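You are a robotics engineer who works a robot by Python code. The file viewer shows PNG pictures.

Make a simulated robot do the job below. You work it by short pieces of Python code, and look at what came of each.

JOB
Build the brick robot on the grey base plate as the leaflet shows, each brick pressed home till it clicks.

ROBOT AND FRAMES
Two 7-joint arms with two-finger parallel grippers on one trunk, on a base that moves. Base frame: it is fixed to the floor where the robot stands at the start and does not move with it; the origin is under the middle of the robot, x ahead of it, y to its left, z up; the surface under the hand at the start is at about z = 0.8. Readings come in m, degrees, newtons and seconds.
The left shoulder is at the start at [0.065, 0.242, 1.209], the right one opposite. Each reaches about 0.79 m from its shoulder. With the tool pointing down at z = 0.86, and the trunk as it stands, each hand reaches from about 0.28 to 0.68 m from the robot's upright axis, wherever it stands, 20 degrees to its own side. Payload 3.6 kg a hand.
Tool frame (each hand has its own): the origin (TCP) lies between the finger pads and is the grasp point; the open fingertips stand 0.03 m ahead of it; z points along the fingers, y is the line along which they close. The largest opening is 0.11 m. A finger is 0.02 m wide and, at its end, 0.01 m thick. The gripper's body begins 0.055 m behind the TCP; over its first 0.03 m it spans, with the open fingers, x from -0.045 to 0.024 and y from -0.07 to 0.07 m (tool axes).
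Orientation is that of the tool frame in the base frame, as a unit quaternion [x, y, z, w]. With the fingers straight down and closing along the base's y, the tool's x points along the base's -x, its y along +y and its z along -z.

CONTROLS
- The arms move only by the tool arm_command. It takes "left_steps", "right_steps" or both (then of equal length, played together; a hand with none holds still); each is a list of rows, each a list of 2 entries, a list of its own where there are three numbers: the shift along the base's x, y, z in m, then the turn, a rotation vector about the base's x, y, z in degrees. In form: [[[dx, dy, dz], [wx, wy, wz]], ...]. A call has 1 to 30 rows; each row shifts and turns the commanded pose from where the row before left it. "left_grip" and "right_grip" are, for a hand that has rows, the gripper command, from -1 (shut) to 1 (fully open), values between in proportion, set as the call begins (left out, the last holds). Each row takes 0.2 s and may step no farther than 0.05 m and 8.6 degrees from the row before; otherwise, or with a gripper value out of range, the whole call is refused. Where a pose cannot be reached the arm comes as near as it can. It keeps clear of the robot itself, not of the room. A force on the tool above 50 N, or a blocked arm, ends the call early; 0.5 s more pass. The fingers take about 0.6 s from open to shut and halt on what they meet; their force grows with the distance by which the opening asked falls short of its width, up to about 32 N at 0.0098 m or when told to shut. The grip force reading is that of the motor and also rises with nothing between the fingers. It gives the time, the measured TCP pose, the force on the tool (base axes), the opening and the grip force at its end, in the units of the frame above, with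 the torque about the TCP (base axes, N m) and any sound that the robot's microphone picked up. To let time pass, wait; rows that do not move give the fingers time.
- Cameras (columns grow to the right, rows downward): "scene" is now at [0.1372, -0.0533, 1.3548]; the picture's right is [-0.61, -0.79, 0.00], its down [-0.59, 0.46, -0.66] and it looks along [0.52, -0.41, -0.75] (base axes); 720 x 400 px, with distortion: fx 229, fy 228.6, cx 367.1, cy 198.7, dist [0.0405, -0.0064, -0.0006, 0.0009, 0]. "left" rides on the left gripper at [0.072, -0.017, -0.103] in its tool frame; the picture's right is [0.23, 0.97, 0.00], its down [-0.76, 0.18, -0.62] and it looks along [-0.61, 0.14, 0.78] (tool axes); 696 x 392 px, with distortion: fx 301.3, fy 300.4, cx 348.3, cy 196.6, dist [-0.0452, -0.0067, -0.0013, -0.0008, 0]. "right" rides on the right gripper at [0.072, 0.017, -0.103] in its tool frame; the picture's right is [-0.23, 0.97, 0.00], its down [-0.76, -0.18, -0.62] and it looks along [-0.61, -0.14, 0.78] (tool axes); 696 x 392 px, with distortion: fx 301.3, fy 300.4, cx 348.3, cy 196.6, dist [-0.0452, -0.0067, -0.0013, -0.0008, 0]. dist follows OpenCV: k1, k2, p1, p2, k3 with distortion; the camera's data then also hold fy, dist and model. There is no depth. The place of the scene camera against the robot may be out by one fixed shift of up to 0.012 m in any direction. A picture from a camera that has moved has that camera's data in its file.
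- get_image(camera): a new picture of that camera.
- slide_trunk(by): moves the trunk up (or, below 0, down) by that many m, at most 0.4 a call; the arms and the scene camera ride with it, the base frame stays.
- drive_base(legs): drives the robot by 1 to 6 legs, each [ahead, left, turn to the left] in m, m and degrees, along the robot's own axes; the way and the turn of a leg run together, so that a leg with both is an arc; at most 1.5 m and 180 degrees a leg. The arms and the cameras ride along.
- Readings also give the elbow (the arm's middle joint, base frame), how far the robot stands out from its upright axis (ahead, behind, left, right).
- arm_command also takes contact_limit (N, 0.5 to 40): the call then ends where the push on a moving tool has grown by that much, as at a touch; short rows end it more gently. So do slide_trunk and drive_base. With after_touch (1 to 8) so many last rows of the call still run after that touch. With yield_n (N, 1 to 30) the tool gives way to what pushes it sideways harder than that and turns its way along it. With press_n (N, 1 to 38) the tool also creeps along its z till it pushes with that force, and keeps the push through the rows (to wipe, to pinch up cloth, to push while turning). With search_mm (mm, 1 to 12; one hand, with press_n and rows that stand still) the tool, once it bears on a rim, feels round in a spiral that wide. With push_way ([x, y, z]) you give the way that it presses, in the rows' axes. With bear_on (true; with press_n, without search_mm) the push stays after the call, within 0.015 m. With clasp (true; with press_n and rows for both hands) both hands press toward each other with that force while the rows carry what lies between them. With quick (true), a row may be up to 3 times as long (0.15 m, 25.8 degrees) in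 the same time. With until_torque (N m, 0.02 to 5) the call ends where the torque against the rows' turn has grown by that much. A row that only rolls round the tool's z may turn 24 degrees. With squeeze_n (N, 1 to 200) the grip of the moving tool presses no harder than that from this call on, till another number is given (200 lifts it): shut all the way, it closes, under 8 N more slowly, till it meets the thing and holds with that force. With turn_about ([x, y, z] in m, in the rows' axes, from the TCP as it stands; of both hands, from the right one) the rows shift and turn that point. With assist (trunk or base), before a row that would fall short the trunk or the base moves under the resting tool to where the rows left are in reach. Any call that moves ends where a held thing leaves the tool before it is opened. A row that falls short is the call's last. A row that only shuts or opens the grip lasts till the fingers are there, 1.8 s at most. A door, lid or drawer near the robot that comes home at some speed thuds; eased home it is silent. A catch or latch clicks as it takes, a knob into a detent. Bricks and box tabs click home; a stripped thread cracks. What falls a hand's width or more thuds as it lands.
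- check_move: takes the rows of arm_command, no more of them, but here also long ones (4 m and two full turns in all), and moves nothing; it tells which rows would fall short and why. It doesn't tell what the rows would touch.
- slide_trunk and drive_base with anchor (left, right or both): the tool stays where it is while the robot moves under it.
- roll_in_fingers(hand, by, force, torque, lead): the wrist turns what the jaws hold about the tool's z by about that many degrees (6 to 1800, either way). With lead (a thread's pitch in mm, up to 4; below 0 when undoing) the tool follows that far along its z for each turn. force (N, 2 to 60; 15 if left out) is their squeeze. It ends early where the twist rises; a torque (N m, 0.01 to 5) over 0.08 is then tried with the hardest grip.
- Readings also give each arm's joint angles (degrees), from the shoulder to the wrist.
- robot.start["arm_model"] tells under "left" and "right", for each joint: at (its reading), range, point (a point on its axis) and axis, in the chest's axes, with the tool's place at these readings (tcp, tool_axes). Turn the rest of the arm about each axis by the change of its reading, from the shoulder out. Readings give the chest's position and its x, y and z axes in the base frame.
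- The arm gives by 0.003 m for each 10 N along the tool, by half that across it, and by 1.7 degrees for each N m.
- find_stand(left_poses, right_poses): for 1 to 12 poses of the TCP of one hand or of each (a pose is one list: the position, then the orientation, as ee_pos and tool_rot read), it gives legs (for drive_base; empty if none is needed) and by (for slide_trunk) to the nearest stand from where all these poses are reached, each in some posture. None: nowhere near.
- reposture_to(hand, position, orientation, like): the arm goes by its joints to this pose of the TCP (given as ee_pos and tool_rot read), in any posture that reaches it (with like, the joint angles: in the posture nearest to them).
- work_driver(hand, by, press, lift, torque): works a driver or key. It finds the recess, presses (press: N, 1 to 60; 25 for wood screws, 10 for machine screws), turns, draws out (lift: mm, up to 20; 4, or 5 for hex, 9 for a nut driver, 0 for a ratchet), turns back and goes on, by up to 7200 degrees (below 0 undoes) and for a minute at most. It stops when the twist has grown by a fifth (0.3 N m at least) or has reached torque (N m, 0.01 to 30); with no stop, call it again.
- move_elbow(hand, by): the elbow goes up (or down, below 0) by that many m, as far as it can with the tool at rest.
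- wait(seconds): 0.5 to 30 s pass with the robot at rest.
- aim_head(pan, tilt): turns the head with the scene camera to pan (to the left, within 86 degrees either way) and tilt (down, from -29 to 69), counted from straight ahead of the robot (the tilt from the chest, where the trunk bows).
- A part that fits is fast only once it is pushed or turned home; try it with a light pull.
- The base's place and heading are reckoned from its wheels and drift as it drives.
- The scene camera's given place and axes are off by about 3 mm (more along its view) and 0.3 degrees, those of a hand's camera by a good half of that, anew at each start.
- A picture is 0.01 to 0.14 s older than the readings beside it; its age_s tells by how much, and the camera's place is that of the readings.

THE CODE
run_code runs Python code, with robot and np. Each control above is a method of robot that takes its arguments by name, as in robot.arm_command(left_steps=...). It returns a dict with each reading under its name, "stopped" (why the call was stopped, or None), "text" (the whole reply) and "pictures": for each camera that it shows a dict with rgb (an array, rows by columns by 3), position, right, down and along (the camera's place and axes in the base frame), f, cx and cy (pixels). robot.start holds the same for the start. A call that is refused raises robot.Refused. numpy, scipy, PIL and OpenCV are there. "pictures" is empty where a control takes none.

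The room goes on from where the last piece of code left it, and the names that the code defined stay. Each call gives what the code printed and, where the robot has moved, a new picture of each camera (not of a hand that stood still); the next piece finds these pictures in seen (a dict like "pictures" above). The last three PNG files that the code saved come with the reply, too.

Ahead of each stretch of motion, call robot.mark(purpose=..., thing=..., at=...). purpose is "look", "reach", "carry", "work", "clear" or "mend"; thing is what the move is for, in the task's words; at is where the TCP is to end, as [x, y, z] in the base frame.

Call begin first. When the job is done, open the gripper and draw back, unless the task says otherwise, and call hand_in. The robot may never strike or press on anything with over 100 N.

Request:
begin()

```text
The code runs in /workdir/runs/start0.
time_s: 0.0
left_ee_pos: [0.4114, -0.0124, 1.1437]
left_tool_rot: [0.0, 1.0, 0.0, 0.0]
left_contact_force: [0.5, -0.5, 0.5]
left_wrist_torque: [0.02, 0.0, -0.03]
left_finger_gap: 0.1097
left_finger_force: 0.1
left_joint angles: [117.6, 10.7, -90.6, 95.5, 146.4, -111.3, 121.0]
left_elbow: [0.3573, 0.2691, 1.3178]
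right_ee_pos: [0.374, -0.4298, 1.0668]
right_tool_rot: [-0.001, 1.0, -0.001, -0.001]
right_contact_force: [0.3, 0.4, 1.2]
right_wrist_torque: [0.03, 0.01, 0.01]
right_finger_gap: 0.1102
right_finger_force: 0.0
right_joint angles: [58.6, 84.5, -39.8, 117.0, 137.7, -127.6, 76.5]
right_elbow: [0.1184, -0.5502, 1.1954]
trunk travel left (down, up): [-0.325, 0.438]
robot x, y, heading: [-0.0032, -0.0011, -0.0]
stands out: [0.47, 0.27, 0.322, 0.618]
chest position: [0.0443, -0.0004, 1.2115]
chest axes: [[0.992, 0.0, -0.1264], [0.0, 1.0, 0.0002], [0.1264, -0.0002, 0.992]]
head pan, tilt: [-37.9, 48.5]
at 0 s; pictures: scene, right, left
```

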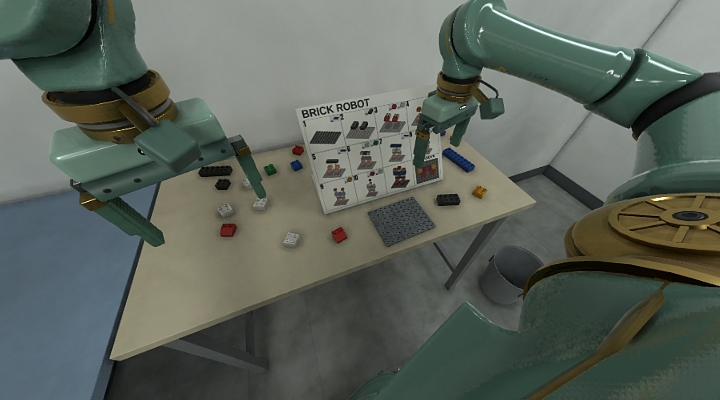

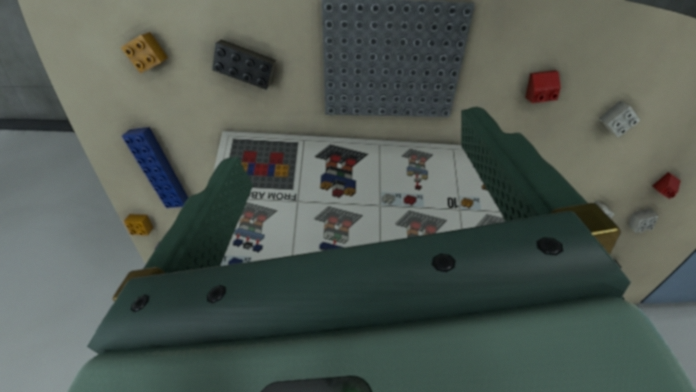

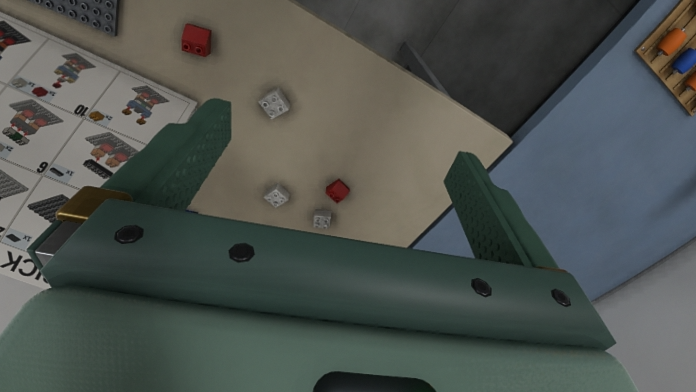

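```python
import numpy as np, cv2
from PIL import Image
print(robot.start.keys())
P=robot.start['pictures']
for k,p in P.items():
    print(k,{a:(b if a!='rgb' else b.shape) for a,b in p.items()})
def save(rgb,name,box=None,s=3):
    im=Image.fromarray(rgb)
    if box: im=im.crop(box)
    im=im.resize((int(im.width*s),int(im.height*s)),Image.LANCZOS); im.save(name)
save(P['scene']['rgb'],'a.png',(280,80,500,260),6)
save(P['scene']['rgb'],'b.png',(150,120,380,280),6)
print(robot.start['arm_model'])
```

```text
dict_keys(['stopped', 'text', 'time_s', 'left_ee_pos', 'left_tool_rot', 'left_contact_force', 'left_wrist_torque', 'left_finger_gap', 'left_finger_force', 'left_joint angles', 'left_elbow', 'right_ee_pos', 'right_tool_rot', 'right_contact_force', 'right_wrist_torque', 'right_finger_gap', 'right_finger_force', 'right_joint angles', 'right_elbow', 'trunk travel left (down, up)', 'robot x, y, heading', 'stands out', 'chest position', 'chest axes', 'head pan, tilt', 'pictures', 'arm_model'])
scene {'position': array([ 0.1372, -0.0533,  1.3548]), 'right': array([-6.139e-01, -7.894e-01,  1.000e-04]), 'down': array([-0.5912,  0.4597, -0.6627]), 'along': array([ 0.523 , -0.4069, -0.7489]), 'f': 229.0, 'cx': 367.1, 'cy': 198.7, 'fy': 228.6, 'dist': array([ 0.0405, -0.0064, -0.0006,  0.0009,  0.    ]), 'model': 'radial', 'age_s': 0.02, 'rgb': (400, 720, 3)}
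right {'position': array([ 0.3005, -0.4134,  1.1689]), 'right': array([ 0.2258,  0.9742, -0.0027]), 'down': array([ 0.7625, -0.1751,  0.6229]), 'along': array([ 0.6063, -0.1428, -0.7823]), 'f': 301.3, 'cx': 348.3, 'cy': 196.6, 'fy': 300.4, 'dist': array([-0.0452, -0.0067, -0.0013, -0.0008,  0.    ]), 'model': 'radial', 'age_s': 0.042, 'rgb': (392, 696, 3)}
left {'position': array([ 0.3398, -0.0291,  1.2472]), 'right': array([-2.277e-01,  9.737e-01,  7.000e-04]), 'down': array([0.7616, 0.1776, 0.6232]), 'along': array([ 0.6067,  0.1425, -0.7821]), 'f': 301.3, 'cx': 348.3, 'cy': 196.6, 'fy': 300.4, 'dist': array([-0.0452, -0.0067, -0.0013, -0.0008,  0.    ]), 'model': 'radial', 'age_s': 0.045, 'rgb': (392, 696, 3)}
{'left': {'at': [117.6, 10.73, -90.64, 95.47, 146.39, -111.25, 120.99], 'range': [[-66.0, 170.0], [-23.0, 147.0], [-147.0, 147.0], [2.0, 144.0], [-164.0, 164.0], [-164.0, 164.0], [-172.0, 172.0]], 'point': [[0.0194, 0.1739, 0.0002], [0.0194, 0.242, 0.0002], [0.1009, 0.2594, 0.0428], [0.296, 0.2715, 0.1445], [0.3297, 0.1824, 0.161], [0.3466, -0.0126, 0.1675], [0.3536, -0.0126, 0.1129]], 'axis': [[0.0, -1.0, 0.0002], [-0.4637, 0.0002, 0.886], [-0.8705, -0.1863, -0.4555], [0.4618, 0.0107, -0.8869], [-0.0864, 0.9957, -0.033], [-0.7994, 0.4463, 0.4022], [-0.1265, 0.0002, 0.992]], 'slides': [False, False, False, False, False, False, False], 'tcp': [0.3706, -0.0127, -0.021], 'tool_axes': [[-0.992, 0.0004, -0.1265], [0.0005, 1.0, -0.0001], [0.1265, -0.0002, -0.992]]}, 'right': {'at': [58.59, 84.53, -39.82, 116.98, 137.67, -127.61, 76.55], 'range': [[-66.0, 170.0], [-23.0, 147.0], [-147.0, 147.0], [2.0, 144.0], [-164.0, 164.0], [-164.0, 164.0], [-172.0, 172.0]], 'point': [[0.0194, -0.1734, 0.0002], [0.0194, -0.2415, 0.0003], [0.027, -0.3346, -0.0044], [0.0723, -0.5503, -0.0057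], [0.1611, -0.5287, 0.0259], [0.3186, -0.4296, 0.0868], [0.3256, -0.4296, 0.0322]], 'axis': [[0.0, -1.0, 0.0002], [-0.5208, -0.0002, -0.8537], [0.0814, -0.9955, -0.0494], [-0.3191, -0.073, 0.9449], [0.8045, 0.5061, 0.3108], [0.8988, -0.2012, -0.3895], [0.1263, -0.0014, -0.992]], 'slides': [False, False, False, False, False, False, False], 'tcp': [0.3426, -0.4298, -0.1017], 'tool_axes': [[-0.992, -0.0011, -0.1263], [-0.0009, 1.0, -0.0015], [0.1263, -0.0014, -0.992]]}}
at 0 s; pictures: a.png, b.png
```

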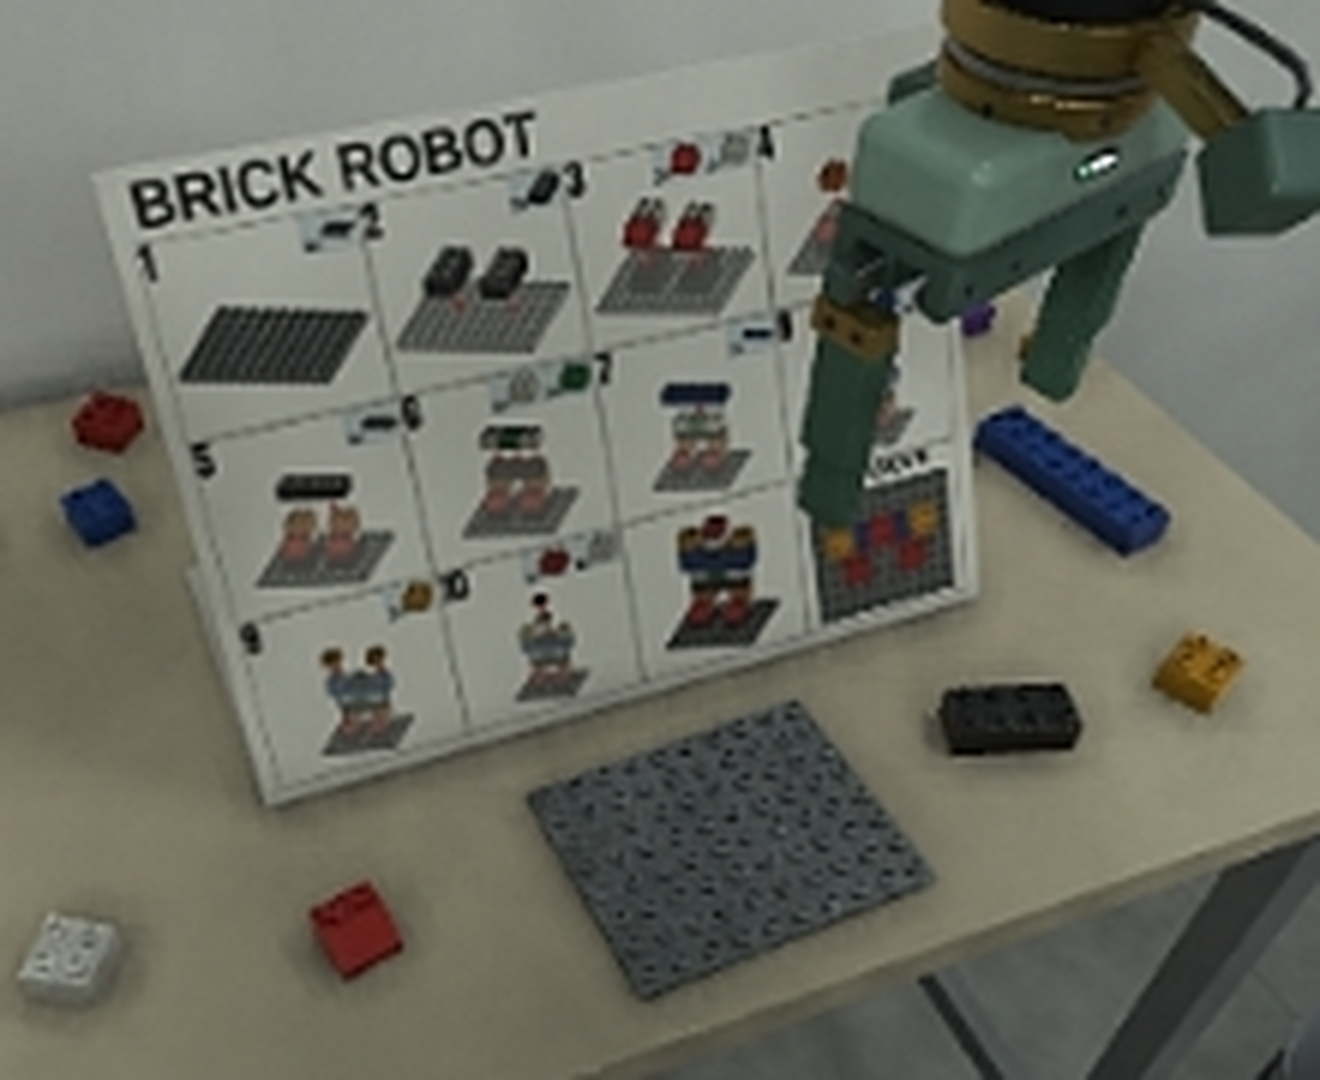

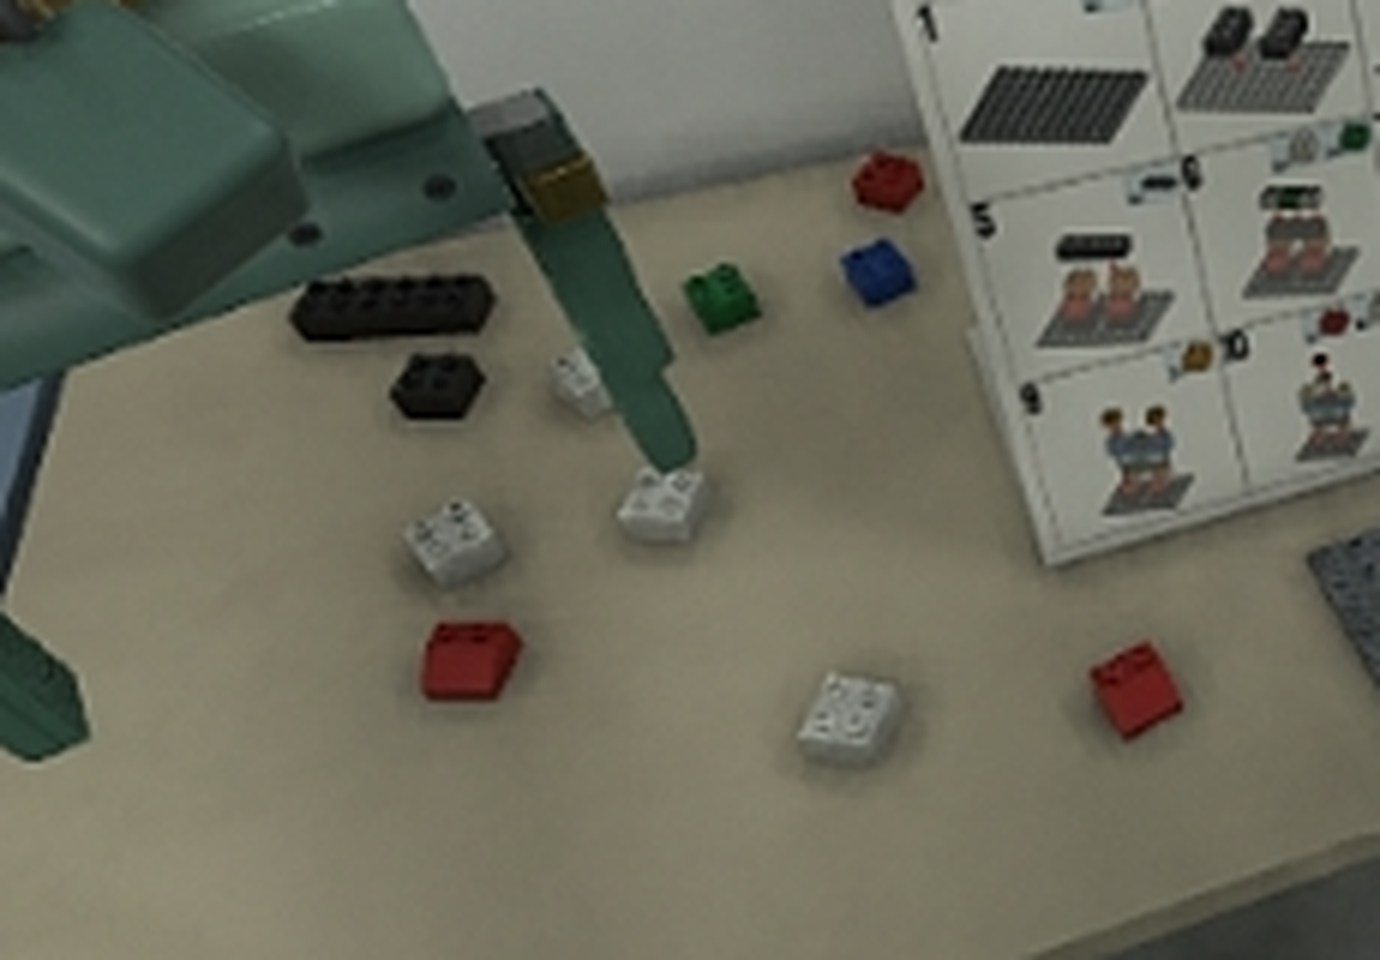

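```python
def Kd(p):
    return np.array([[p['f'],0,p['cx']],[0,p.get('fy',p['f']),p['cy']],[0,0,1.]]), np.array(p['dist'],float)
def Rc(p):
    M=np.stack([p['right'],p['down'],p['along']],1).astype(float)
    U,_,Vt=np.linalg.svd(M); return U@Vt
def ray(p,uv):
    K,d=Kd(p)
    n=cv2.undistortPointsIter(np.array(uv,float).reshape(-1,1,2),K,d,None,None,(3,100,1e-9)).reshape(-1,2)
    v=np.c_[n,np.ones(len(n))]@Rc(p).T
    return v/np.linalg.norm(v,axis=1,keepdims=True)
def onz(p,uv,z):
    v=ray(p,uv); c=np.array(p['position'],float)
    return c+v*((z-c[2])/v[:,2])[:,None]
def proj(p,X):
    K,d=Kd(p)
    Xc=(np.array(X,float).reshape(-1,3)-p['position'])@Rc(p)
    x=Xc[:,0]/Xc[:,2];y=Xc[:,1]/Xc[:,2];r2=x*x+y*y
    g=1+d[0]*r2+d[1]*r2*r2+d[4]*r2**3
    xd=x*g+2*d[2]*x*y+d[3]*(r2+2*x*x); yd=y*g+d[2]*(r2+2*y*y)+2*d[3]*x*y
    return np.c_[K[0,0]*xd+K[0,2],K[1,1]*yd+K[1,2]]
def tri(obs):
    A=np.zeros((3,3));b=np.zeros(3)
    for p,uv in obs:
        v=ray(p,[uv])[0];M=np.eye(3)-np.outer(v,v);A+=M;b+=M@p['position']
    X=np.linalg.solve(A,b)
    return X,[np.round(proj(p,X)[0]-uv,1) for p,uv in obs]
np.set_printoptions(precision=4,suppress=True,linewidth=160)
S,Rr,L=P['scene'],P['right'],P['left']
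# plate corners
print(tri([(S,(280+528/6,80+795/6)),(Rr,(452,116)),(L,(117,36))]))
print(tri([(S,(280+800/6,80+700/6)),(Rr,(325,114))]))
print(onz(S,[(280+528/6,80+795/6),(280+800/6,80+700/6),(280+935/6,80+882/6),(280+645/6,80+998/6)],0.8))
print('leaflet bl',tri([(S,(280+268/6,80+803/6)),(L,(197,102))]))
print('leaflet br',tri([(S,(280+978/6,80+597/6)),(Rr,(222,131))]))
print('table',onz(S,[(110,360),(536,203),(160,178),(450,135)],0.8))
save(Rr['rgb'][::-1,::-1].copy(),'a.png',(170,110,500,280),5)
save(L['rgb'][::-1,::-1].copy(),'b.png',(470,100,696,392),5)
```

```text
(array([ 0.4819, -0.3209,  0.8016]), [array([-1. , -0.9]), array([-1.1, -2.1]), array([-0.3, -0.9])])
(array([ 0.4438, -0.48  ,  0.7987]), [array([-0.8, -0.7]), array([-1.2, -2.5])])
[[ 0.4782 -0.3221  0.8   ]
 [ 0.4393 -0.4789  0.8   ]
 [ 0.3154 -0.4447  0.8   ]
 [ 0.3534 -0.2919  0.8   ]]
leaflet bl (array([ 0.5598, -0.2169,  0.7954]), [array([ 0.2, -0.4]), array([ 0.7, -0.3])])
leaflet br (array([ 0.4397, -0.626 ,  0.7914]), [array([-0.5, -0.3]), array([-0.9, -1.1])])
table [[ 0.5004  0.2954  0.8   ]
 [ 0.1872 -0.759   0.8   ]
 [ 1.0337  0.1465  0.8   ]
 [ 0.5941 -0.8541  0.8   ]]
at 0 s; pictures: a.png, b.png
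```

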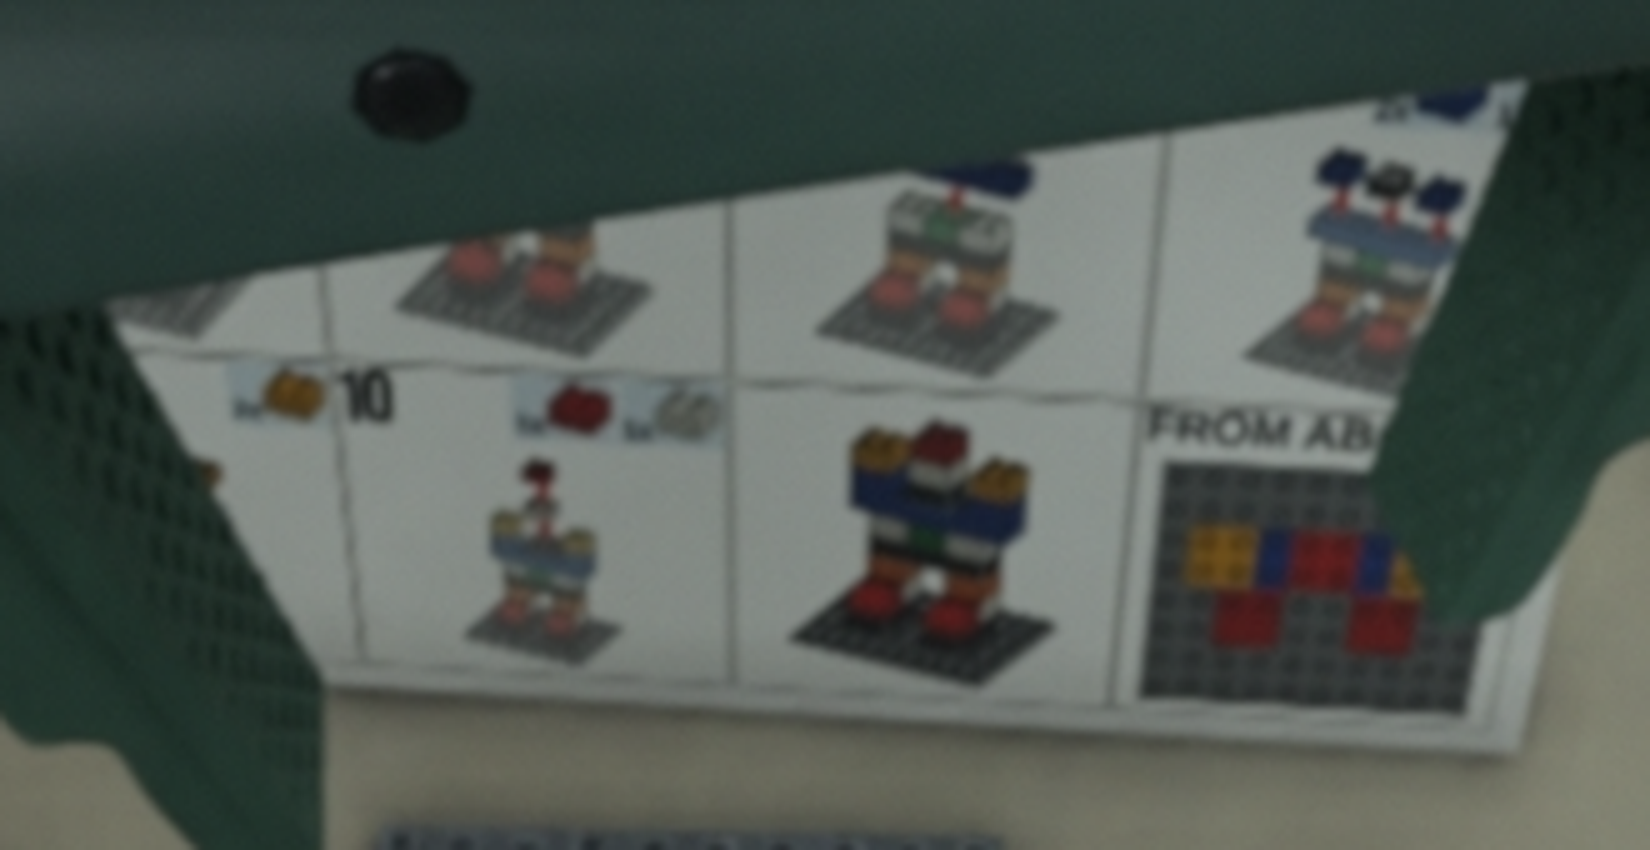

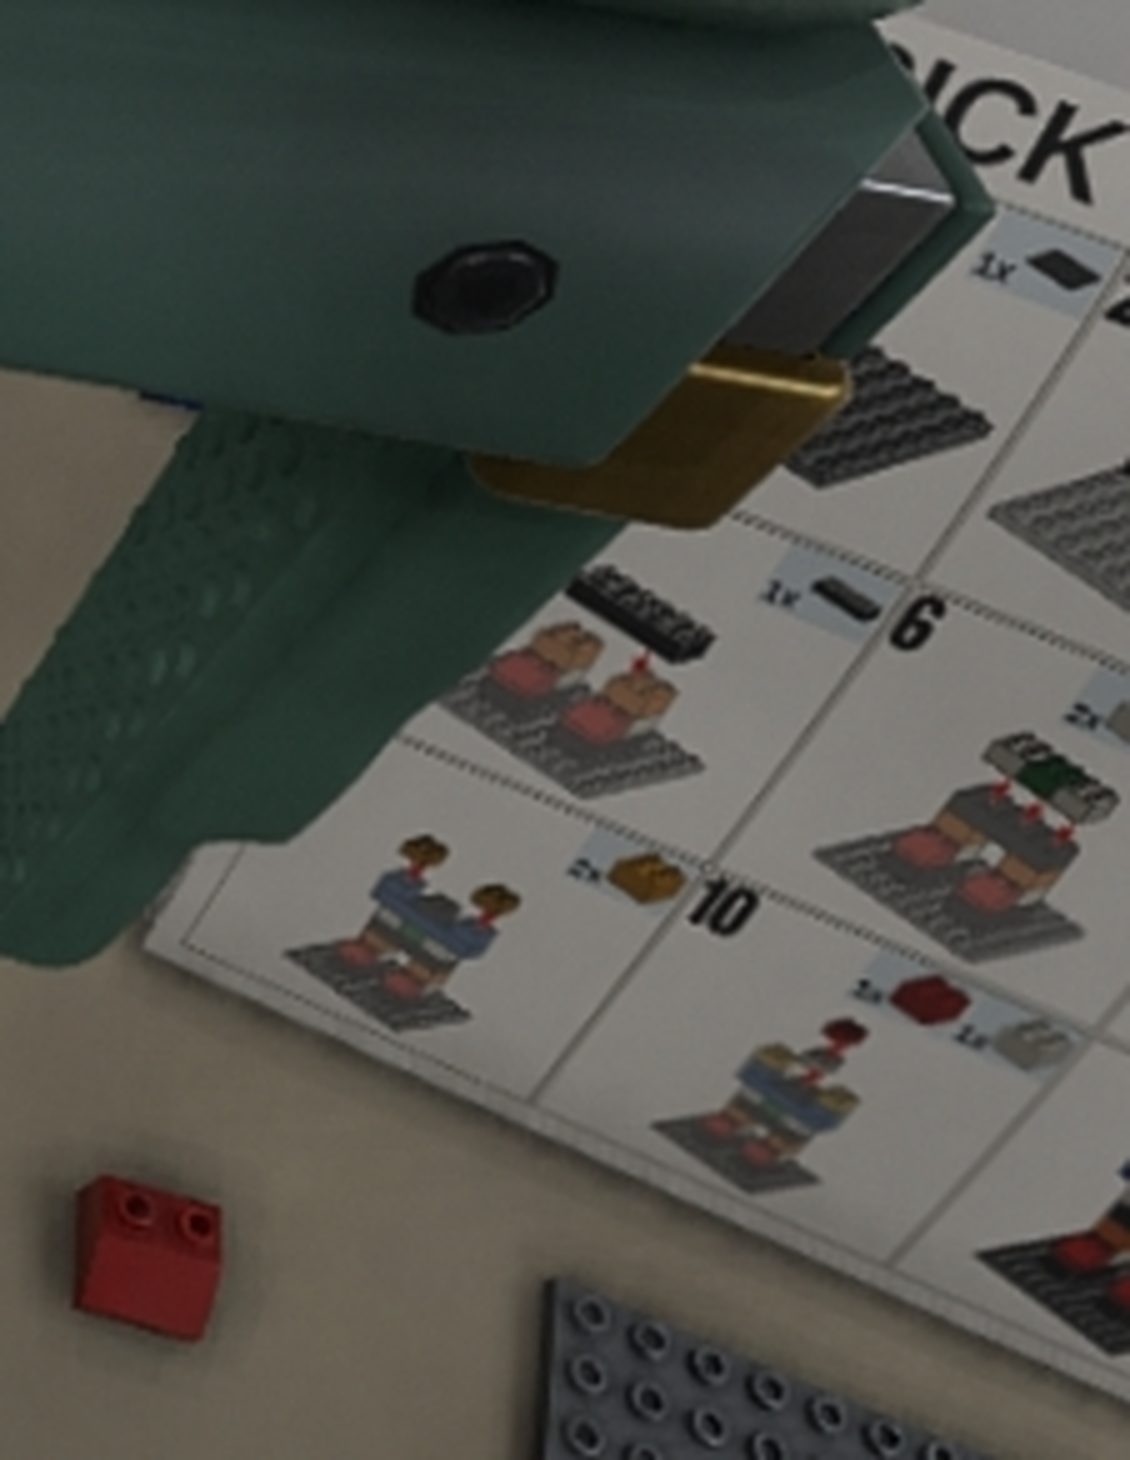

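```python
def grab(cam,n=6):
    ps=[robot.get_image(camera=cam)['pictures'][cam] for _ in range(n)]
    p=dict(ps[-1]); p['f32']=np.mean([q['rgb'].astype(np.float32) for q in ps],0); p['rgb']=np.clip(p['f32']+.5,0,255).astype(np.uint8)
    return p
S0=grab('scene',8); R0=grab('right',8); L0=grab('left',8)
def top(p,z,xr,yr,res=0.001,grid=0.1,gain=1.0):
    xs=np.arange(xr[1],xr[0],-res); ys=np.arange(yr[1],yr[0],-res)
    Y,X=np.meshgrid(ys,xs)
    W=np.c_[X.ravel(),Y.ravel(),np.full(X.size,z)]
    uv=proj(p,W).astype(np.float32)
    Xc=(W-p['position'])@Rc(p); bad=(Xc[:,2]<0.01)|(np.hypot(Xc[:,0],Xc[:,1])>2.0*Xc[:,2]); uv[bad]=-10
    im=cv2.remap(np.clip(p['rgb']*gain,0,255).astype(np.uint8),uv[:,0].reshape(X.shape),uv[:,1].reshape(X.shape),cv2.INTER_CUBIC)
    im=np.ascontiguousarray(im)
    if grid:
        for x in np.arange(np.ceil(xr[0]/grid),xr[1]/grid)*grid:
            r=int(round((xr[1]-x)/res)); cv2.line(im,(0,r),(12,r),(255,255,0),1); cv2.putText(im,'%.2f'%x,(14,r+4),0,0.4,(255,255,0),1)
        for y in np.arange(np.ceil(yr[0]/grid),yr[1]/grid)*grid:
            c=int(round((yr[1]-y)/res)); cv2.line(im,(c,0),(c,12),(255,255,0),1); cv2.putText(im,'%.2f'%y,(c-15,24),0,0.4,(255,255,0),1)
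    return im
Image.fromarray(top(S0,0.815,(0.1,1.15),(-1.0,0.4),gain=1.3)).save('a.png')
save(np.clip(S0['f32']*1.3,0,255).astype(np.uint8),'b.png',(380,70,540,220),8)
print(robot.get_image(camera='scene')['text'])
```

```text
taken
at 0 s; pictures: a.png, b.png
```

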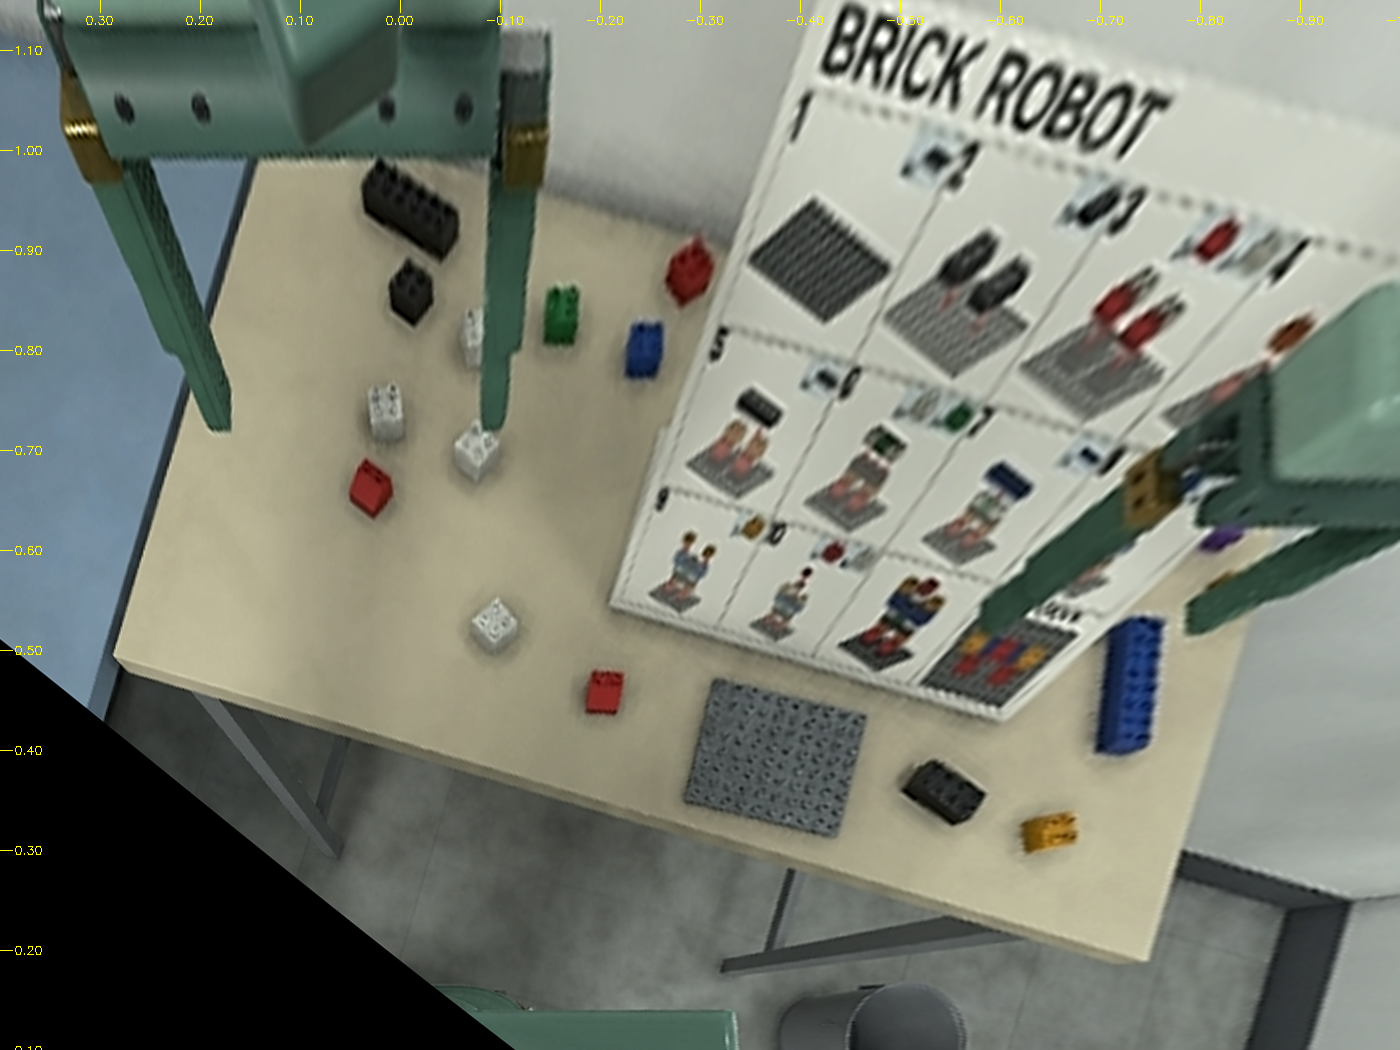

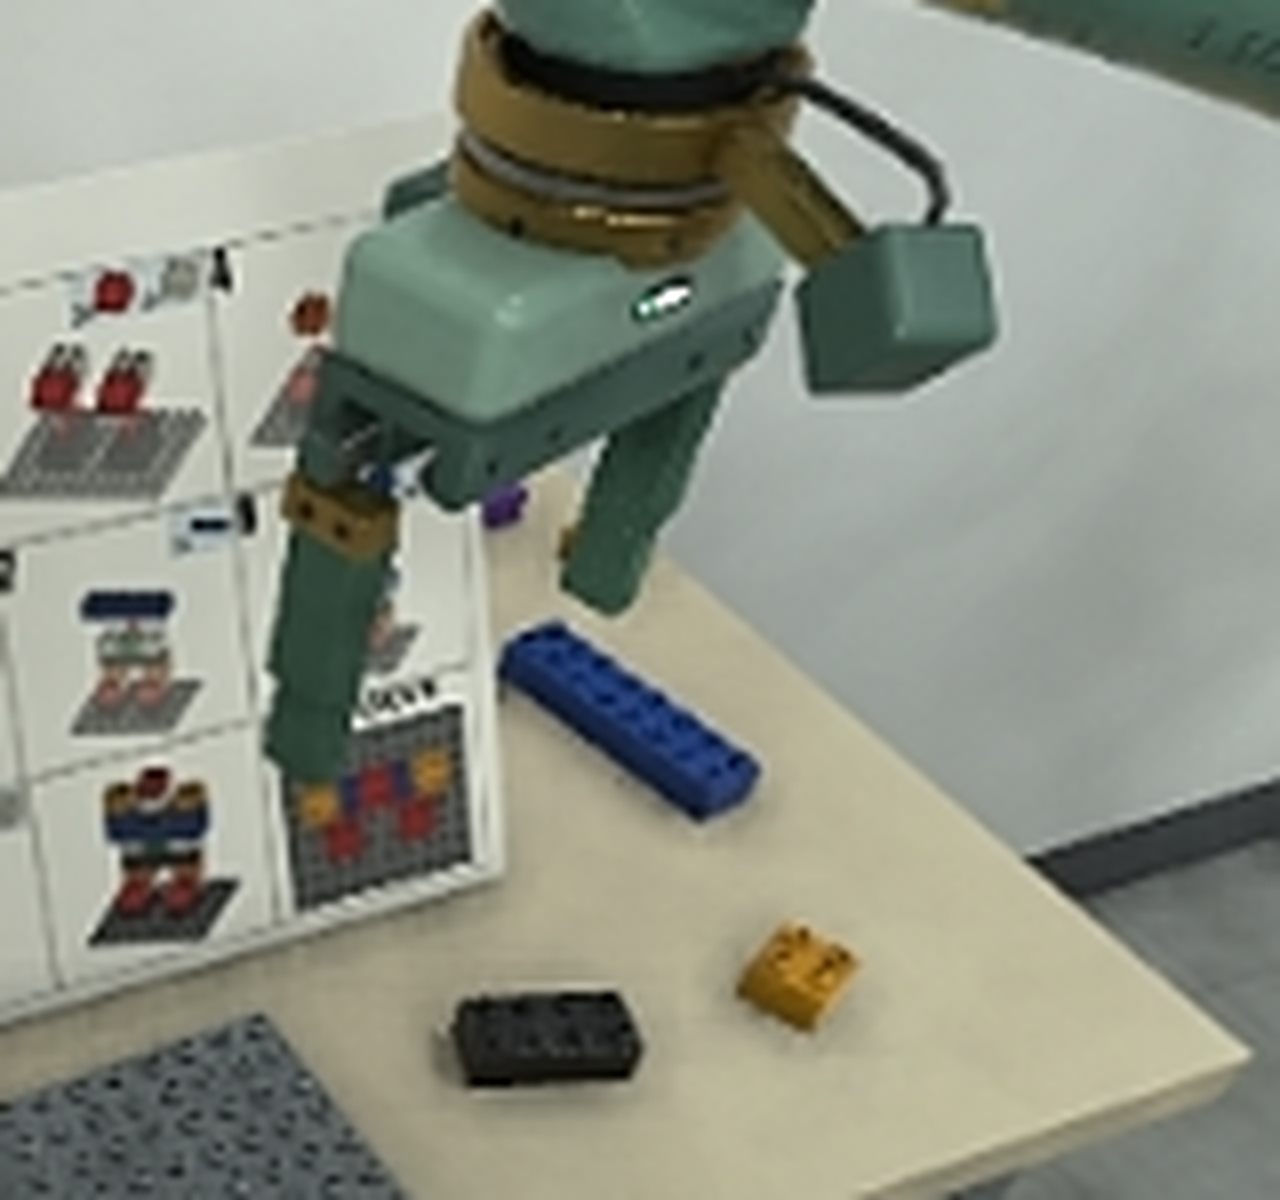

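```python
th=np.radians(-16.4); U=np.array([np.cos(th),np.sin(th),0]); V=np.array([-np.sin(th),np.cos(th),0])
def uvz(X): X=np.array(X,float); return np.stack([X@U,X@V,X[...,2]],-1)
def xyz(u,v,z): return u*U+v*V+np.array([0,0,z])
r=ray(S0,[(280+92/6,80+173/6)])[0]; c=S0['position']
t=(-0.049-c@V)/(r@V); print('top left',uvz(c+t*r))
print(uvz([[0.5598,-0.2169,0.7954],[0.4397,-0.626,0.7914]]))
print(uvz(onz(S0,[(110,360),(536,203),(160,178),(450,135)],0.8)))
from scipy.spatial.transform import Rotation as Ro
def qdown(yaw): return (Ro.from_euler('z',yaw,degrees=True)*Ro.from_quat([0,1,0,0])).as_quat()
def pose(p,yaw): return [float(x) for x in p]+[float(x) for x in qdown(yaw)]
plate=np.array([0.398,-0.385,0.83])
def fs(**k):
    try:
        r=robot.find_stand(**k); print(r['text'])
    except Exception as e: print('E',e)
fs(left_poses=[pose(plate,-14)],right_poses=[pose(plate,-14)])
fs(left_poses=[pose([0.94,-0.01,0.83],-16)])
fs(left_poses=[pose([0.94,-0.01,0.83],-16),pose(plate,-14),pose(plate+[0,0,0.2],-14)])
fs(left_poses=[pose([0.86,-0.01,0.83],-16),pose(plate,-14),pose(plate+[0,0,0.2],-14)])
fs(left_poses=[pose([0.94,-0.01,0.83],-16),pose(plate,-14)],right_poses=[pose([0.62,-0.82,0.83],-16),pose(plate,-14)])
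```

```text
top left [ 0.7551 -0.049   1.0566]
[[ 0.5983 -0.05    0.7954]
 [ 0.5986 -0.4764  0.7914]]
[[ 0.3967  0.4246  0.8   ]
 [ 0.3939 -0.6753  0.8   ]
 [ 0.9502  0.4324  0.8   ]
 [ 0.8111 -0.6516  0.8   ]]
legs: [[0.15, -0.225, 0.0]]
by: 0.0
legs: [[0.225, 0.0, 0.0], [0.0, 0.0, -60.0]]
by: -0.1
legs: [[0.225, 0.0, 0.0], [0.0, 0.0, -60.0]]
by: -0.1
legs: [[0.225, -0.075, 0.0], [0.0, 0.0, -30.0]]
by: -0.1
legs: None
by: None
at 0 s; pictures: scene
```

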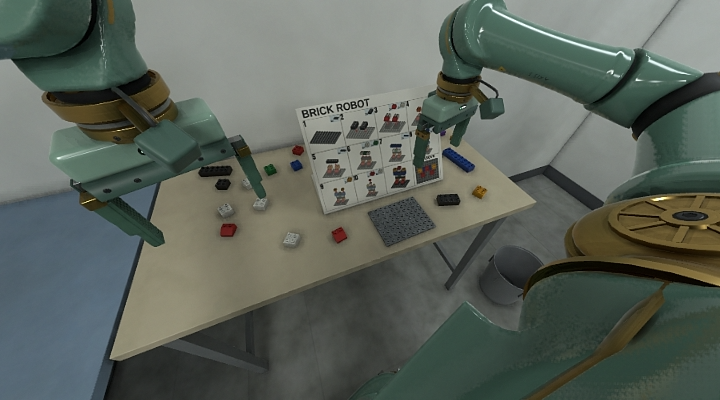

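```python
pl=np.array(robot.start['left_ee_pos'])
for x in [0.55,0.6,0.62,0.65,0.68,0.7,0.73,0.76,0.8,0.85,0.9]:
    d=np.array([x,0.242,0.837])-pl
    r=robot.check_move(left_steps=[[list(map(float,d)),[0,0,0]]])
    print(x,r['text'].replace('\n',' | '))
print(r.keys())
```

```text
0.55 every row is in reach
0.6 every row is in reach
0.62 every row is in reach
0.65 left hand would fall short: row 1 (row 1: the arm is stretched; short by 0.013 m and 0.0 degrees; the last pose is in reach with the trunk moved by -0.1 m; with assist the robot looks for a place from which the rows are in reach)
0.68 left hand would fall short: row 1 (row 1: the arm is stretched; short by 0.052 m and 0.0 degrees; the last pose is in reach with the trunk moved by -0.15 m; with assist the robot looks for a place from which the rows are in reach)
0.7 left hand would fall short: row 1 (row 1: the arm is stretched; short by 0.079 m and 0.0 degrees; the last pose is in reach with the trunk moved by -0.2 m; with assist the robot looks for a place from which the rows are in reach)
0.73 left hand would fall short: row 1 (row 1: the arm is stretched; short by 0.117 m and 0.0 degrees; the last pose is in reach with the trunk moved by -0.3 m; with assist the robot looks for a place from which the rows are in reach)
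0.76 left hand would fall short: row 1 (row 1: the arm is stretched; short by 0.156 m and 0.0 degrees; the last pose is in reach with the trunk moved by -0.25 m; with assist the robot looks for a place from which the rows are in reach)
0.8 left hand would fall short: row 1 (row 1: the arm is stretched; short by 0.203 m and 0.0 degrees; no clear posture reaches the last pose from here; it does with the base 0.1 m ahead and 0.0 to the left and the trunk moved by -0.3; with assist the robot looks for a place from which the rows are in reach)
0.85 left hand would fall short: row 1 (row 1: the arm is stretched; short by 0.265 m and 0.0 degrees; no clear posture reaches the last pose from here; it does with the base 0.2 m ahead and 0.0 to the left and the trunk moved by -0.15; with assist the robot looks for a place from which the rows are in reach)
0.9 left hand would fall short: row 1 (row 1: the arm is stretched; short by 0.319 m and 0.0 degrees; no clear posture reaches the last pose from here; it does with the base 0.2 m ahead and 0.0 to the left and the trunk moved by -0.3; with assist the robot looks for a place from which the rows are in reach)
dict_keys(['stopped', 'text', 'left hand would fall short', 'pictures'])
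at 0 s; pictures: scene
```

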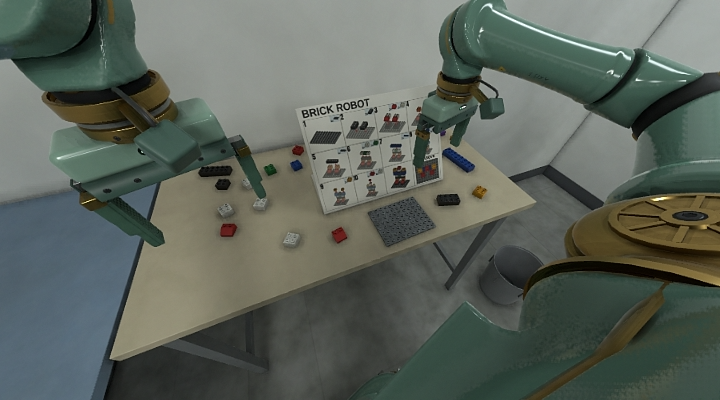

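```python
for u,v in [(0.9,0.25),(0.92,-0.03),(1.0,0.1),(1.1,0.1),(1.2,0.1),(1.4,0.1)]:
    print(u,v,end=' '); fs(left_poses=[pose(xyz(u,v,0.837),-16)])
for u,v in [(0.8,-0.6),(0.9,-0.6),(1.0,-0.6)]:
    print(u,v,end=' '); fs(right_poses=[pose(xyz(u,v,0.837),-16)])
save(np.clip(S0['f32']*2,0,255).astype(np.uint8),'a.png',(100,200,720,400),2.5)
```

```text
0.9 0.25 legs: [[0.225, 0.0, 0.0], [0.0, 0.0, -60.0]]
by: -0.1
0.92 -0.03 legs: [[0.225, -0.075, 0.0], [0.0, 0.0, -60.0]]
by: -0.1
1.0 0.1 legs: [[0.3, -0.075, 0.0], [0.0, 0.0, -90.0]]
by: 0.0
1.1 0.1 legs: [[0.3, 0.0, 0.0], [0.0, 0.0, -90.0]]
by: -0.1
1.2 0.1 legs: None
by: None
1.4 0.1 legs: None
by: None
0.8 -0.6 legs: [[0.225, -0.3, 0.0]]
by: 0.0
0.9 -0.6 legs: [[0.15, -0.45, 0.0]]
by: -0.1
1.0 -0.6 legs: [[0.15, -0.45, 0.0], [0.0, 0.0, 30.0]]
by: -0.1
at 0 s; pictures: scene, a.png
```

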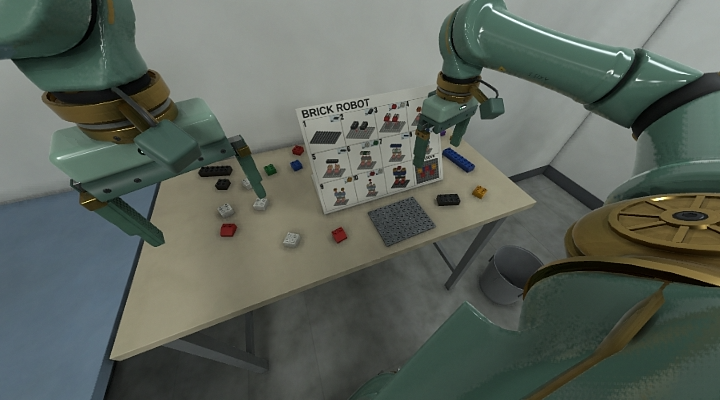

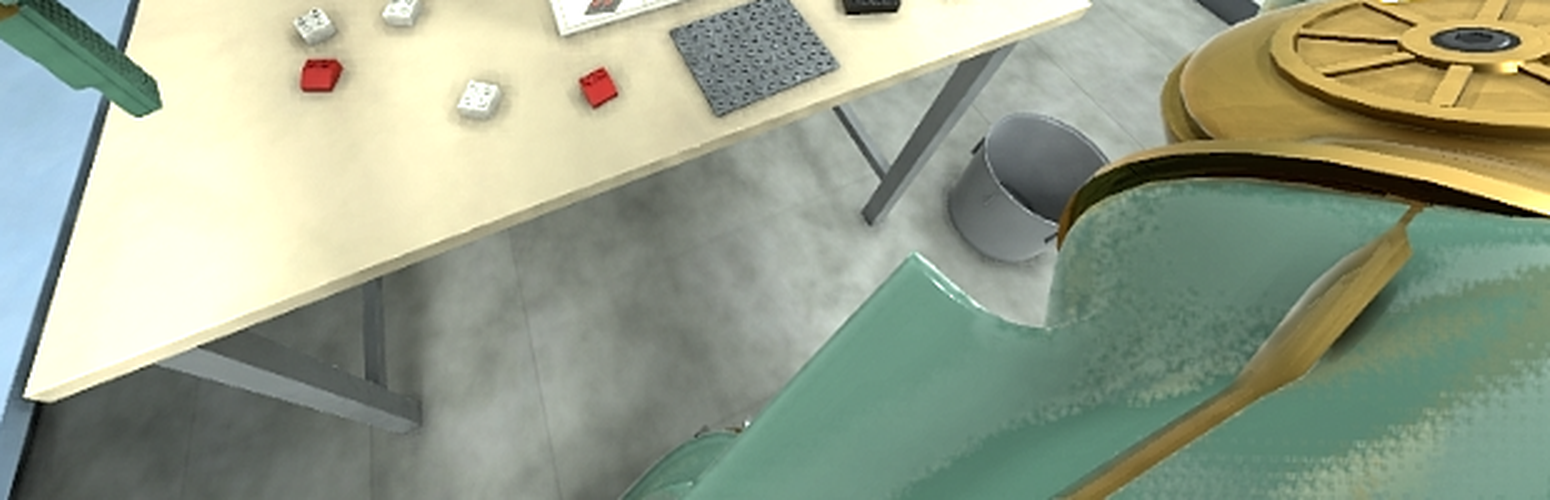

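```python
for p in [(0.0,1.4),(-1.2,0.3),(0.2,1.2)]:
    print(p,end=' '); fs(left_poses=[pose([p[0],p[1],0.837],0)])
# both hands far ahead: forces a square stand near the table
for u in [0.75,0.8,0.85,0.88,0.91,0.95]:
    print(u,end=' '); fs(left_poses=[pose(xyz(u,0.3,0.837),-16)],right_poses=[pose(xyz(u,-0.184,0.837),-16)])
```

```text
(0.0, 1.4) legs: None
by: None
(-1.2, 0.3) legs: [[-0.825, 0.0, 0.0]]
by: 0.0
(0.2, 1.2) legs: None
by: None
0.75 legs: [[0.3, -0.075, 0.0]]
by: 0.0
0.8 legs: [[0.225, -0.075, 0.0], [0.0, 0.0, -15.0]]
by: -0.1
0.85 legs: [[0.3, 0.075, 0.0], [0.0, 0.0, -15.0]]
by: -0.1
0.88 legs: [[0.3, 0.075, 0.0], [0.0, 0.0, -15.0]]
by: -0.1
0.91 legs: [[0.3, 0.075, 0.0], [0.0, 0.0, -15.0]]
by: -0.1
0.95 legs: None
by: None
at 0 s; pictures: scene
```

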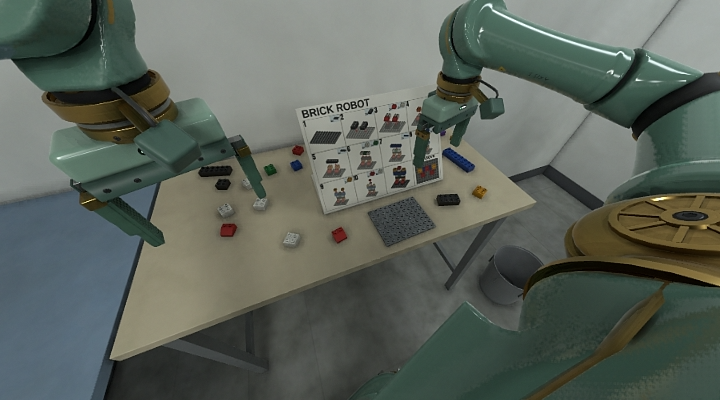

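```python
def leg_to(cur,x,y,h):
    x0,y0,h0=cur; t=np.radians(h-h0); a=np.radians(h0)
    d=np.array([[np.cos(a),np.sin(a)],[-np.sin(a),np.cos(a)]])@np.array([x-x0,y-y0])
    if abs(t)>1e-6:
        Vm=np.array([[np.sin(t)/t,-(1-np.cos(t))/t],[(1-np.cos(t))/t,np.sin(t)/t]]); d=np.linalg.solve(Vm,d)
    return [float(d[0]),float(d[1]),float(h-h0)]
tg=xyz(0.24,-0.21,0)
leg=leg_to(robot.start['robot x, y, heading'],tg[0],tg[1],-16.4); print(leg)
robot.mark(purpose='reach',thing='bricks and grey base plate',at=[float(x) for x in xyz(0.617,-0.639,1.067)])
r=robot.drive_base(legs=[leg]); print(r['text'])
r=robot.aim_head(pan=-5,tilt=56); print(r['text'])
ST=r
```

```text
[0.2113252838156759, -0.24136189088627263, -16.4]
time_s: 3.3
left_ee_pos: [0.5546, -0.3796, 1.1427]
left_tool_rot: [0.14, 0.99, 0.0, 0.0]
left_contact_force: [-0.3, 0.2, -0.3]
left_wrist_torque: [-0.03, -0.01, 0.04]
left_finger_gap: 0.1097
left_finger_force: 0.0
left_joint angles: [117.6, 10.7, -90.7, 95.4, 146.4, -111.3, 121.0]
left_elbow: [0.5813, -0.0913, 1.3202]
right_ee_pos: [0.4044, -0.7702, 1.0665]
right_tool_rot: [0.139, 0.99, 0.0, -0.001]
right_contact_force: [0.2, -0.2, 0.1]
right_wrist_torque: [0.01, -0.01, 0.0]
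right_finger_gap: 0.1102
right_finger_force: 0.0
right_joint angles: [58.6, 84.5, -39.8, 117.0, 137.7, -127.7, 76.6]
right_elbow: [0.1269, -0.817, 1.1959]
trunk travel left (down, up): [-0.325, 0.438]
robot x, y, heading: [0.1642, -0.2535, -15.9]
stands out: [0.47, 0.281, 0.322, 0.618]
chest position: [0.2065, -0.2681, 1.212]
chest axes: [[0.9538, -0.2723, -0.1267], [0.2746, 0.9616, 0.0006], [0.1217, -0.0353, 0.9919]]
head pan, tilt: [-37.9, 48.5]
time_s: 4.7
left_ee_pos: [0.5544, -0.3794, 1.144]
left_tool_rot: [0.14, 0.99, 0.0, 0.0]
left_contact_force: [0.1, -0.2, 0.3]
left_wrist_torque: [0.02, -0.02, -0.01]
left_finger_gap: 0.1097
left_finger_force: 0.0
left_joint angles: [117.6, 10.7, -90.7, 95.4, 146.4, -111.3, 121.0]
left_elbow: [0.5813, -0.0913, 1.3202]
right_ee_pos: [0.4039, -0.7714, 1.0663]
right_tool_rot: [0.139, 0.99, 0.0, -0.001]
right_contact_force: [-0.2, 0.1, -0.3]
right_wrist_torque: [-0.02, -0.01, 0.03]
right_finger_gap: 0.1102
right_finger_force: 0.1
right_joint angles: [58.6, 84.5, -39.8, 117.0, 137.7, -127.7, 76.6]
right_elbow: [0.125, -0.8149, 1.195]
trunk travel left (down, up): [-0.325, 0.438]
robot x, y, heading: [0.1641, -0.2533, -15.9]
stands out: [0.47, 0.281, 0.322, 0.618]
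chest position: [0.2067, -0.2661, 1.2114]
chest axes: [[0.9539, -0.2722, -0.1264], [0.2744, 0.9616, 0.0002], [0.1215, -0.0349, 0.992]]
head pan, tilt: [-5.1, 56.1]
at 5 s; pictures: scene, right, left
```

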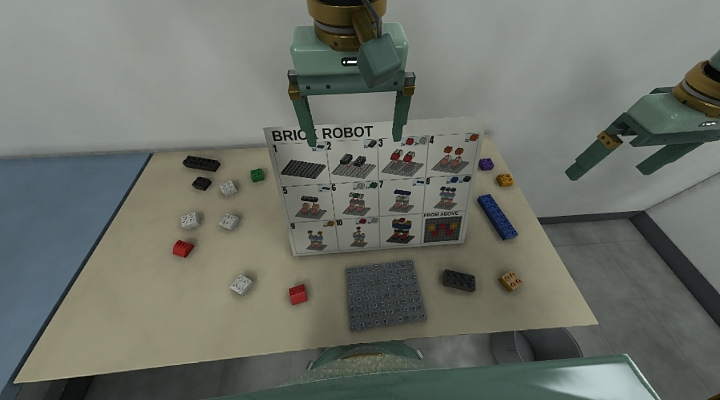

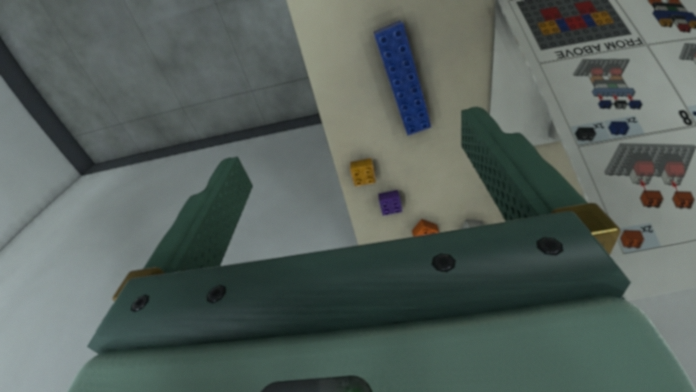

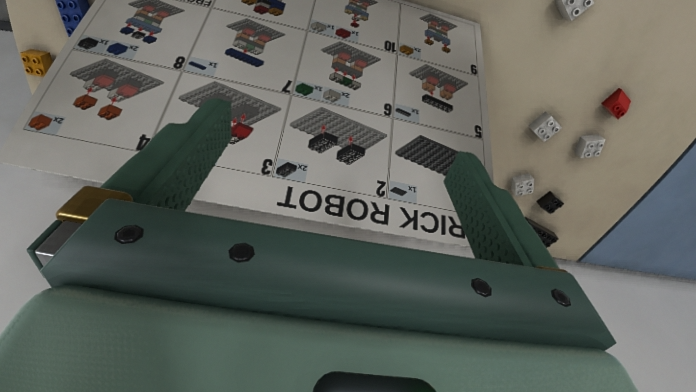

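```python
S1=grab('scene',10); R1=grab('right',10); L1=grab('left',10)
def plane(p,O,A,B,ar,br,res,gain=1.0):
    a=np.arange(ar[0],ar[1],res); b=np.arange(br[1],br[0],-res)
    Aa,Bb=np.meshgrid(a,b)
    W=O+Aa.reshape(-1,1)*A+Bb.reshape(-1,1)*B
    uv=proj(p,W).astype(np.float32)
    Xc=(W-p['position'])@Rc(p); bad=(Xc[:,2]<0.01)|(np.hypot(Xc[:,0],Xc[:,1])>2.0*Xc[:,2]); uv[bad]=-10
    src=p['f32'] if 'f32' in p else p['rgb'].astype(np.float32)
    im=cv2.remap(src,uv[:,0].reshape(Aa.shape),uv[:,1].reshape(Aa.shape),cv2.INTER_LANCZOS4)
    return np.ascontiguousarray(np.clip(im*gain,0,255).astype(np.uint8))
O=xyz(0.598,-0.05,0.8); A=-V; B=U*0.52+np.array([0,0,0.854])
Image.fromarray(plane(L1,O,A,B,(-0.03,0.47),(0.0,0.30),0.0003,1.7)).save('a.png')
Image.fromarray(plane(S1,O,A,B,(-0.03,0.47),(-0.02,0.30),0.0003,1.4)).save('b.png')
Image.fromarray(plane(R1,O,A,B,(0.2,0.47),(-0.02,0.30),0.0003,1.7)).save('c.png')
```

```text
at 5 s; pictures: a.png, b.png, c.png
```

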